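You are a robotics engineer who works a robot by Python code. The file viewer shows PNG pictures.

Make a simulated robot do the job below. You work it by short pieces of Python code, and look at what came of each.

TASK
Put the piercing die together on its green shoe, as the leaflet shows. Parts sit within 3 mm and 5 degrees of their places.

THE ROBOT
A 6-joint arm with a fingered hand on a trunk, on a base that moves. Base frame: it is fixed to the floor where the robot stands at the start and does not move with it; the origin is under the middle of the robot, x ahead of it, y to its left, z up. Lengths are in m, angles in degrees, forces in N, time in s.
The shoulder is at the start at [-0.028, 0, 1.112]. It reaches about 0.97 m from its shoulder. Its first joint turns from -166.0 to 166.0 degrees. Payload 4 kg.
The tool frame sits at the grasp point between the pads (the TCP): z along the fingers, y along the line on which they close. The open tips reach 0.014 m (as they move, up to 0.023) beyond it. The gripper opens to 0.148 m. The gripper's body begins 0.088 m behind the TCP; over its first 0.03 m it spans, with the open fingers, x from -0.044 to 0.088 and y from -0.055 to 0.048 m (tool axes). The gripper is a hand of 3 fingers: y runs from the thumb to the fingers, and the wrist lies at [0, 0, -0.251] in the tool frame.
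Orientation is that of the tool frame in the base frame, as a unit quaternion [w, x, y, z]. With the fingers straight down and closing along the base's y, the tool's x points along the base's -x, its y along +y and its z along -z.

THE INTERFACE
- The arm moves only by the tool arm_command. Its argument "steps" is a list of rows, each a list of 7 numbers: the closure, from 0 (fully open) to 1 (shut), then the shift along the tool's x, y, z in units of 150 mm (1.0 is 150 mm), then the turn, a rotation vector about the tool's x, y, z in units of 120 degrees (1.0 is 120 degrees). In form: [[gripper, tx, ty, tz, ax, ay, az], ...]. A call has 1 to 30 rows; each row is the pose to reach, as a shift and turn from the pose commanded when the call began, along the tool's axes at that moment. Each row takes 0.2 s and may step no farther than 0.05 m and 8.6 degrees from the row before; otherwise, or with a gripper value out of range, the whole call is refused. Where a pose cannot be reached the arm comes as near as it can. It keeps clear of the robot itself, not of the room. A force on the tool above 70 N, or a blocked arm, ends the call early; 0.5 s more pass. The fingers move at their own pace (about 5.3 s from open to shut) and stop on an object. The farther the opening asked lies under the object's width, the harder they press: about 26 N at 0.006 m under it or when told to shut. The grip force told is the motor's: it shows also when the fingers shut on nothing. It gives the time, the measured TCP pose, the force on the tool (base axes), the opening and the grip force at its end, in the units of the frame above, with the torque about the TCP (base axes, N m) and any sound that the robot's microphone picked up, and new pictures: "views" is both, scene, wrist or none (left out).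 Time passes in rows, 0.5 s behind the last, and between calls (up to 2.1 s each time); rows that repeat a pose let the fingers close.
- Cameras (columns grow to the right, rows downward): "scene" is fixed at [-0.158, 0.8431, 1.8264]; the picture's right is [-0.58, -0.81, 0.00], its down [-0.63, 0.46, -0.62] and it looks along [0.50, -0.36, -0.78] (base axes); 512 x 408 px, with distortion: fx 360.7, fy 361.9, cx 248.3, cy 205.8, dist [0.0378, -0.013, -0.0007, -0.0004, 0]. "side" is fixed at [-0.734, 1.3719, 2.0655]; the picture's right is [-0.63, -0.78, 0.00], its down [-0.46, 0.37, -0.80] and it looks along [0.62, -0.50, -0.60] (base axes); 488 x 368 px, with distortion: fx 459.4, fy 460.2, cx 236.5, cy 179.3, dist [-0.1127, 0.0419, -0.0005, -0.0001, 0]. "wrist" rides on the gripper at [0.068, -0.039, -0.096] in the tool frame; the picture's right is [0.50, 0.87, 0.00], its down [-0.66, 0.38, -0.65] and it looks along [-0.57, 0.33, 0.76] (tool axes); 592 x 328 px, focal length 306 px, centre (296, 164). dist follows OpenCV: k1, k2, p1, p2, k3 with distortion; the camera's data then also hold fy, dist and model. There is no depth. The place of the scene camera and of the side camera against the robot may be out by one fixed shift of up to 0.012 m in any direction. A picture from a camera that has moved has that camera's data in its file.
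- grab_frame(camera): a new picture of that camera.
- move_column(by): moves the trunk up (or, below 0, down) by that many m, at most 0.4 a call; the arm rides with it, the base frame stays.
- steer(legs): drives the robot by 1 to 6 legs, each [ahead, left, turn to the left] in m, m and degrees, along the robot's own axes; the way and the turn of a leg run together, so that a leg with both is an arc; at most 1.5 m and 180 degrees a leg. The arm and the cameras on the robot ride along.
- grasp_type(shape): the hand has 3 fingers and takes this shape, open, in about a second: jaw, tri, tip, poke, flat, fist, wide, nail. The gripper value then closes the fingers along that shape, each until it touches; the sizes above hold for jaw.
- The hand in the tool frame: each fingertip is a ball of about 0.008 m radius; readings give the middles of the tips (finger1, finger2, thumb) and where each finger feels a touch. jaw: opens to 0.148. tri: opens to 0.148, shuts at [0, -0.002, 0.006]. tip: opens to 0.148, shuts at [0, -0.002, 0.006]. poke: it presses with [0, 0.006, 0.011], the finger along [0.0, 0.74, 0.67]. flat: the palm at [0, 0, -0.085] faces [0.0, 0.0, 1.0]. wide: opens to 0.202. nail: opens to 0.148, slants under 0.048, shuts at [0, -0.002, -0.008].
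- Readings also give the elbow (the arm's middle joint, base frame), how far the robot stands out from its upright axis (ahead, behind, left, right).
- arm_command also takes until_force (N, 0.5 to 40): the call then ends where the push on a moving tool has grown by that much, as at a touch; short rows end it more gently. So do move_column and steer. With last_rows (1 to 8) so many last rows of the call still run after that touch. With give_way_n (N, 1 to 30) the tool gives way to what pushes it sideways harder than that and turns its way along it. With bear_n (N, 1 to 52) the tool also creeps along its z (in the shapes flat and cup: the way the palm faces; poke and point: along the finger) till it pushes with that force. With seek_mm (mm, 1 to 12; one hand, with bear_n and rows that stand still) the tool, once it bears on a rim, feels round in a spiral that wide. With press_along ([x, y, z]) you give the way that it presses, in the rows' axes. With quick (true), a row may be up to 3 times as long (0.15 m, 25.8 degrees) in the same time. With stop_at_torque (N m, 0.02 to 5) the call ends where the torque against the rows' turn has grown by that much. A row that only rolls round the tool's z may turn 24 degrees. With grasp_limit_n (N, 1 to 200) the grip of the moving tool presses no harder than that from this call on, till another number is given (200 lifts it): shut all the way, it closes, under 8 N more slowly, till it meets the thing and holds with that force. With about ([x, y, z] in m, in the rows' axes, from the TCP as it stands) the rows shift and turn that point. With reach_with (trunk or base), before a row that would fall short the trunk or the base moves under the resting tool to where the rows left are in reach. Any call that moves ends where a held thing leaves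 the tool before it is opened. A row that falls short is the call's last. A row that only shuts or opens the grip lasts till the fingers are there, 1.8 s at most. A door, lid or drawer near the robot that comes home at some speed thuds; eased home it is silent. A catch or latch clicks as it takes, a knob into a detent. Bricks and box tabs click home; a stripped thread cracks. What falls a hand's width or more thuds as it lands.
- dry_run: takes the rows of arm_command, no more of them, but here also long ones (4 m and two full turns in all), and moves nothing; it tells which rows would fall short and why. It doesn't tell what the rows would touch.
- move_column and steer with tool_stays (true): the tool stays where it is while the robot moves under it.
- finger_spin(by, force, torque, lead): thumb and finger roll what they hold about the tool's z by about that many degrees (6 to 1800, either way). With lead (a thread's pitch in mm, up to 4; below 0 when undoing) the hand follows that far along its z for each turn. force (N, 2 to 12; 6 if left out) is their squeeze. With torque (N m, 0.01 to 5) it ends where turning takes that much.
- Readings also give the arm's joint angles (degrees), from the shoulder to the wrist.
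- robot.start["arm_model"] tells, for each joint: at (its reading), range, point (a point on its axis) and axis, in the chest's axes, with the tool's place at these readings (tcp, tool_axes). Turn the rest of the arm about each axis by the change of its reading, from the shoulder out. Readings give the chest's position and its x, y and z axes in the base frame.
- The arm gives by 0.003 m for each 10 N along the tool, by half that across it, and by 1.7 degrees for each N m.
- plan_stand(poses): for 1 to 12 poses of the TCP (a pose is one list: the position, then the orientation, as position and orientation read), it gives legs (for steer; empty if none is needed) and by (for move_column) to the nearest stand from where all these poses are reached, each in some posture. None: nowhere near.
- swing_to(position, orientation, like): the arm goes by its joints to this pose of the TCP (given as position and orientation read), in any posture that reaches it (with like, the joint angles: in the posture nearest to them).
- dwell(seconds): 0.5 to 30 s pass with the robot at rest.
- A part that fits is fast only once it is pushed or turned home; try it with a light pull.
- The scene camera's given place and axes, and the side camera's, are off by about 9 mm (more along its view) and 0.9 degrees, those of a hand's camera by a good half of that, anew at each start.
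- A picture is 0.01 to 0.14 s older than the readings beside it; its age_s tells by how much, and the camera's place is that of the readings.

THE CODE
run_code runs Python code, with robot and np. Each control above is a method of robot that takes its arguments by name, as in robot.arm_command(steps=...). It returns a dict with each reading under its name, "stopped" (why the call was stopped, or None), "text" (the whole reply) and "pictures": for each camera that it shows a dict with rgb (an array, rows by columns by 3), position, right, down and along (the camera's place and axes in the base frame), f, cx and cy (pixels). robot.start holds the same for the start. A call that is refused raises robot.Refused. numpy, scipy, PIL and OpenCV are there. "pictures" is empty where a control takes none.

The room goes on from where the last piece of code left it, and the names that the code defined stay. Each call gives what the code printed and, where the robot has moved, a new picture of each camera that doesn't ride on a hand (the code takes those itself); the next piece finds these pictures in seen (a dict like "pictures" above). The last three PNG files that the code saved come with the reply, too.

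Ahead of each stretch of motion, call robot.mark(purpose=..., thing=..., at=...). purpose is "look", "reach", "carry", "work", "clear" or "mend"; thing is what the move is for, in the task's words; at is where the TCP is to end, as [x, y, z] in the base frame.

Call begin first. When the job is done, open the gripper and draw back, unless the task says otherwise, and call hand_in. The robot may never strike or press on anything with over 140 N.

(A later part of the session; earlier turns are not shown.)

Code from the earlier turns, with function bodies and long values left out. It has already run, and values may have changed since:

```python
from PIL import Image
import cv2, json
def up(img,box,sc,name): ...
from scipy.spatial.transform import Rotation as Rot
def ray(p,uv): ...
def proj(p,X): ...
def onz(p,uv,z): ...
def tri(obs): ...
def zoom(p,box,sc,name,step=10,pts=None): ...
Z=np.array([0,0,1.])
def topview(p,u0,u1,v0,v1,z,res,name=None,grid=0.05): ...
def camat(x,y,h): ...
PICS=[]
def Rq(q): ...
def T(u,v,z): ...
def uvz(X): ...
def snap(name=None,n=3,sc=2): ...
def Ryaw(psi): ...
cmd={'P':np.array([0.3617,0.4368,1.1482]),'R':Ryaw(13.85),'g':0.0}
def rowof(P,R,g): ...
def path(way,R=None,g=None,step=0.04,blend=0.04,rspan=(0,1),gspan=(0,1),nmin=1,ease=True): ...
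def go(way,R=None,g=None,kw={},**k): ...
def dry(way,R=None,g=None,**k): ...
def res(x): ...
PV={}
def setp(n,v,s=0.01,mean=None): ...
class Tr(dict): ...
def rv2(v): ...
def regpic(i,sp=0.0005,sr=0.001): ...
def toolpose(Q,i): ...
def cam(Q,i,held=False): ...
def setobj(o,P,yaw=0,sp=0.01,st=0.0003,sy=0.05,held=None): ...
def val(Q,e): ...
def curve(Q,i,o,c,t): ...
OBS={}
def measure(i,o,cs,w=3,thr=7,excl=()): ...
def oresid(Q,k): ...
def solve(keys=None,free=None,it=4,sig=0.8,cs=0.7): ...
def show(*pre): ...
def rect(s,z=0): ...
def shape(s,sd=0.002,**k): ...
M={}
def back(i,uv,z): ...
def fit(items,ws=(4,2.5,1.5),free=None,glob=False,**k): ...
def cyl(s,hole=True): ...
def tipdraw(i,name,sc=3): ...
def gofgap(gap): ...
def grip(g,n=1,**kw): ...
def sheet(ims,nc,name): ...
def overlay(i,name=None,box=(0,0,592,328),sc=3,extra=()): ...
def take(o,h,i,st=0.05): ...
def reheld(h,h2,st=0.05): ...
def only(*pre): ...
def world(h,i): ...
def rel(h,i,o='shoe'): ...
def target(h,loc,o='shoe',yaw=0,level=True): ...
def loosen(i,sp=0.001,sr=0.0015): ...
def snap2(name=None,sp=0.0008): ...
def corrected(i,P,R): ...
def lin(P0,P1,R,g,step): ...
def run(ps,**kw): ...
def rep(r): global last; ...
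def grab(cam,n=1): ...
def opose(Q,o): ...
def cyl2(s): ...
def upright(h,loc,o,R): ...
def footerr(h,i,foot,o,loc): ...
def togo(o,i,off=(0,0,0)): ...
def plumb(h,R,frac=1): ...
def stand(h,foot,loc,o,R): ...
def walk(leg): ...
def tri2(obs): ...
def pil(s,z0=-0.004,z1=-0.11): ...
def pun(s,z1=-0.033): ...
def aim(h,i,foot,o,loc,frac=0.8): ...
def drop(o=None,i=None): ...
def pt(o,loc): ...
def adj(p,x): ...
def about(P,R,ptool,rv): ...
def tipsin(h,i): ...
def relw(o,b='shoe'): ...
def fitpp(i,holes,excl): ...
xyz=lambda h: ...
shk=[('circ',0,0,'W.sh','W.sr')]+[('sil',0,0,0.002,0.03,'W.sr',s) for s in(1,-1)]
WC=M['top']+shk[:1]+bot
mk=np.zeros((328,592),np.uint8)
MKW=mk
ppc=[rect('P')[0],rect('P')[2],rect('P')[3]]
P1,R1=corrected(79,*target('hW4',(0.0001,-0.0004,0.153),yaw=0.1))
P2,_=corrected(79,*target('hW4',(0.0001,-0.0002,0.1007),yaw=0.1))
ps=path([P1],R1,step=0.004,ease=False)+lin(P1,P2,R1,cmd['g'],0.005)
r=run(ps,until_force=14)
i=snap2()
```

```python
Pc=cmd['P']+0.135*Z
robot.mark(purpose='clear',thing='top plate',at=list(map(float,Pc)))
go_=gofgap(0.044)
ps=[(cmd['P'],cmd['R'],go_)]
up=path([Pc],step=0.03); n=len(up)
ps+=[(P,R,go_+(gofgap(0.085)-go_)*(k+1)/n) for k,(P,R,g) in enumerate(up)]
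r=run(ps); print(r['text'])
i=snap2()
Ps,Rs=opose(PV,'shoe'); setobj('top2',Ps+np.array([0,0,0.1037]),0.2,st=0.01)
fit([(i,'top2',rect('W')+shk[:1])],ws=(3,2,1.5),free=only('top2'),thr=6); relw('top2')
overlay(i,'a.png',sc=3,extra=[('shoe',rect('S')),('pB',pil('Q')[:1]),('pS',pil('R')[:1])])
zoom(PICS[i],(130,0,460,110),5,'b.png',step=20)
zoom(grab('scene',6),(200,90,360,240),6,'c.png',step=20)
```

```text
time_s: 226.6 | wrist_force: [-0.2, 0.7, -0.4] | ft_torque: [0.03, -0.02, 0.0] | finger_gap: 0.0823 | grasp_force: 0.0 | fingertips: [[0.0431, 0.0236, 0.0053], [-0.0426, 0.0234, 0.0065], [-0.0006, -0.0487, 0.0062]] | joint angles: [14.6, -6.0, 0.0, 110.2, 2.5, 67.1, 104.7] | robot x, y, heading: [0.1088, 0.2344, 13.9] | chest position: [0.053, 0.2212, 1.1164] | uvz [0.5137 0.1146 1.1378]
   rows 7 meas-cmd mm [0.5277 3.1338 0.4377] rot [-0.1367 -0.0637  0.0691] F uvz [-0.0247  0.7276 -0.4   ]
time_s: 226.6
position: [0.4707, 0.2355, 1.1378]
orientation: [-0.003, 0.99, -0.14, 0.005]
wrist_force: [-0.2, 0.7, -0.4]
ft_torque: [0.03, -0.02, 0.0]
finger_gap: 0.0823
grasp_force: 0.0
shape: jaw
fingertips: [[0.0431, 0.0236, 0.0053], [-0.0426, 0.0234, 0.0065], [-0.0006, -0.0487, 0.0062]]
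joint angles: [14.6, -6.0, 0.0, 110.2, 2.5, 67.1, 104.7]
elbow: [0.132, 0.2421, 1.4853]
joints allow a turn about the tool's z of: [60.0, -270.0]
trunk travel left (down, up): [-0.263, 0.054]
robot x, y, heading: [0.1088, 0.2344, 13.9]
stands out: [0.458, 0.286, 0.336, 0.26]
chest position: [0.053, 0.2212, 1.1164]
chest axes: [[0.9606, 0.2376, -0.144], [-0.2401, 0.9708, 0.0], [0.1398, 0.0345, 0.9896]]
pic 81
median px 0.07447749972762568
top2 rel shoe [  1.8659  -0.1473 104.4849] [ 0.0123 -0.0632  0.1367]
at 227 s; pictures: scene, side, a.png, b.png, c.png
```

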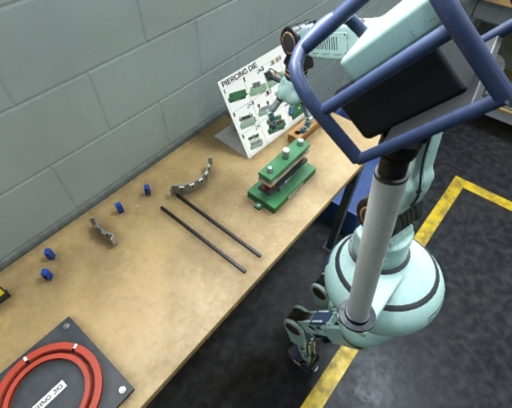

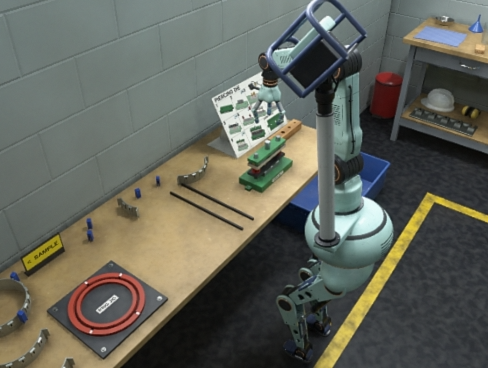

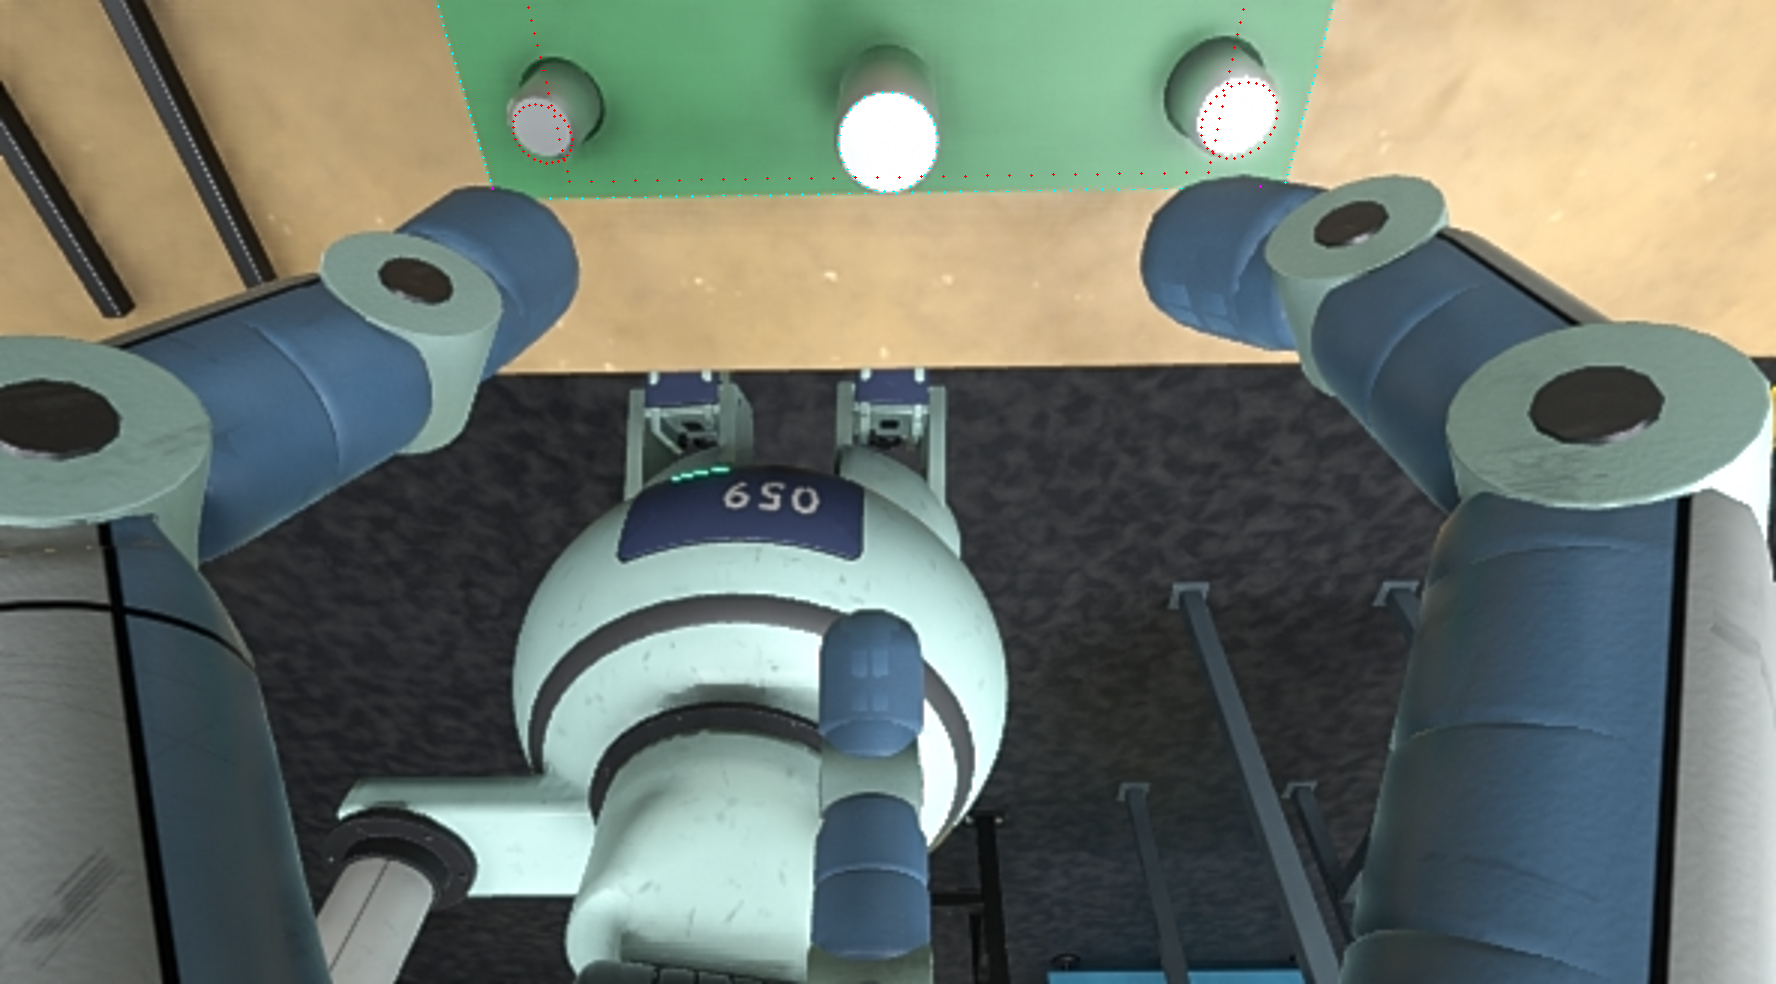

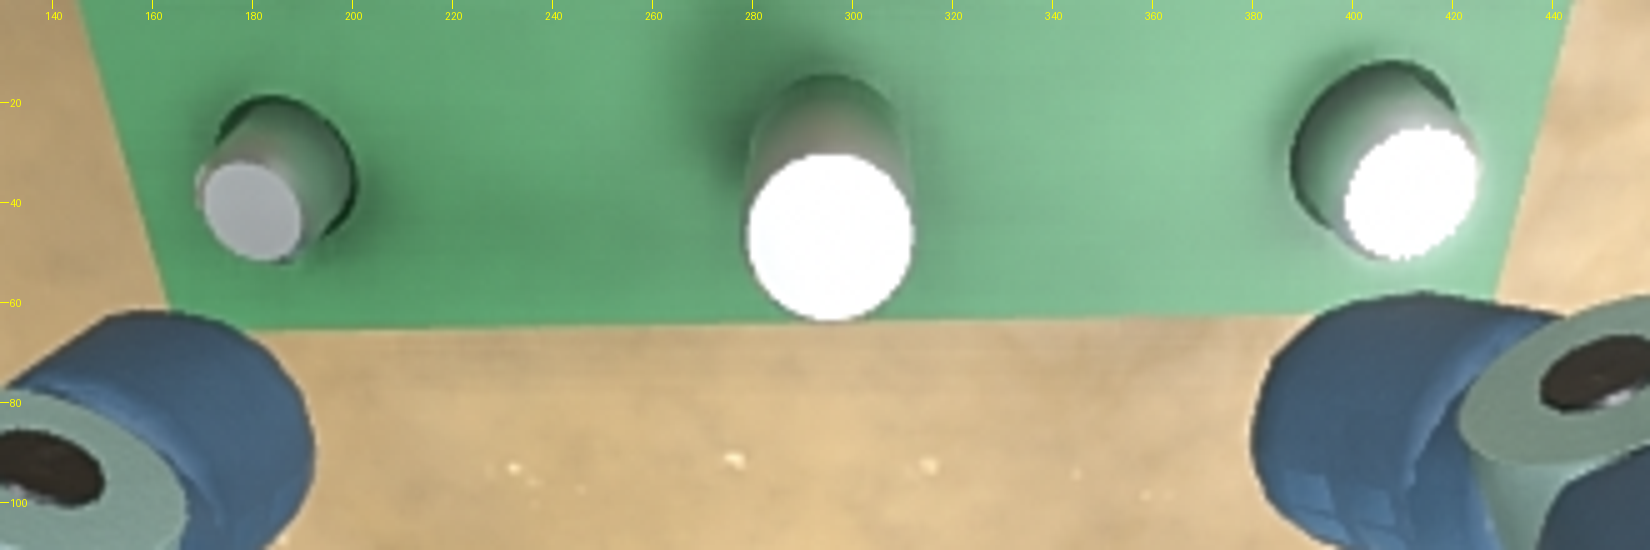

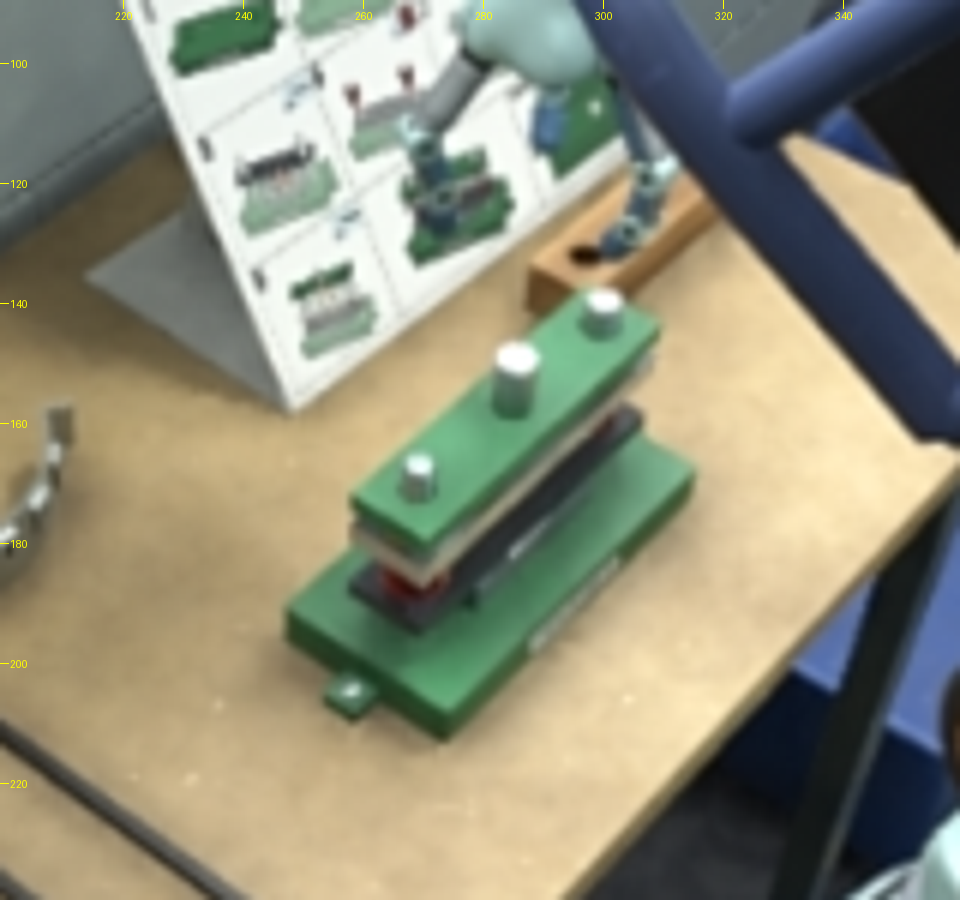

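```python
loosen(81,0.002,0.003)
fit([(81,'pB',pil('Q')[:1]),(81,'pS',pil('R')[:1]),(81,'top2',rect('W')+shk[:1])],ws=(3,2,1.5),free=only('top2','c81'),thr=6); relw('top2')
s0=robot.start['pictures']
a=Image.new('RGB',(1024,408+368))
a.paste(Image.fromarray(s0['scene']['rgb']),(0,0)); a.paste(Image.fromarray(grab('scene',4)['rgb']),(512,0))
a.paste(Image.fromarray(s0['side']['rgb']),(0,408)); a.paste(Image.fromarray(grab('side',4)['rgb']),(512,408))
a.resize((1792,1358),Image.BICUBIC).save('a.png')
```

```text
median px 0.1125150676747801
top2 rel shoe [  0.8395  -0.4658 105.6989] [ 0.0666 -0.053   0.2645]
at 227 s; pictures: a.png
```

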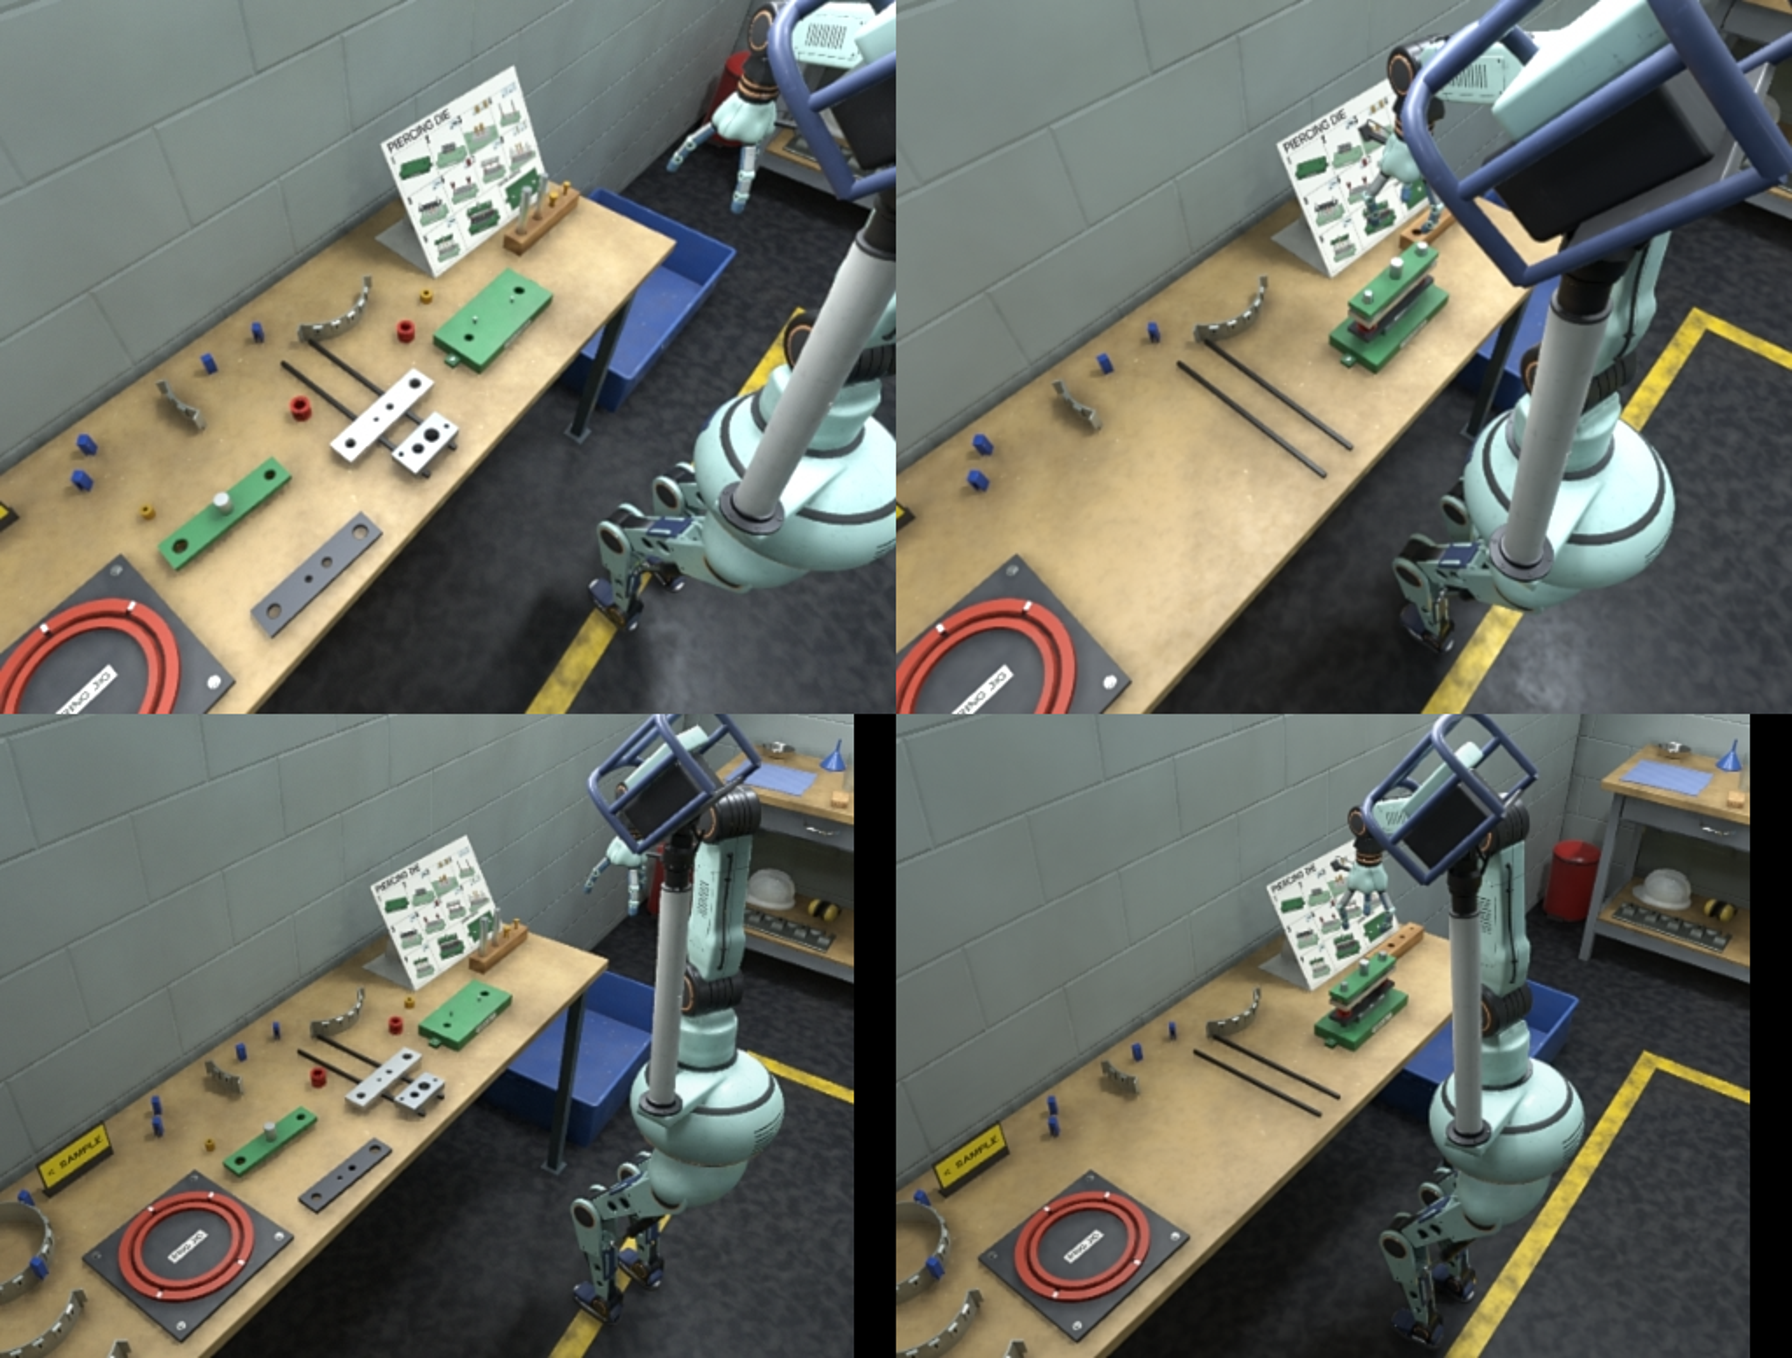

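Request:
hand_in()

```text
Handed in.
```

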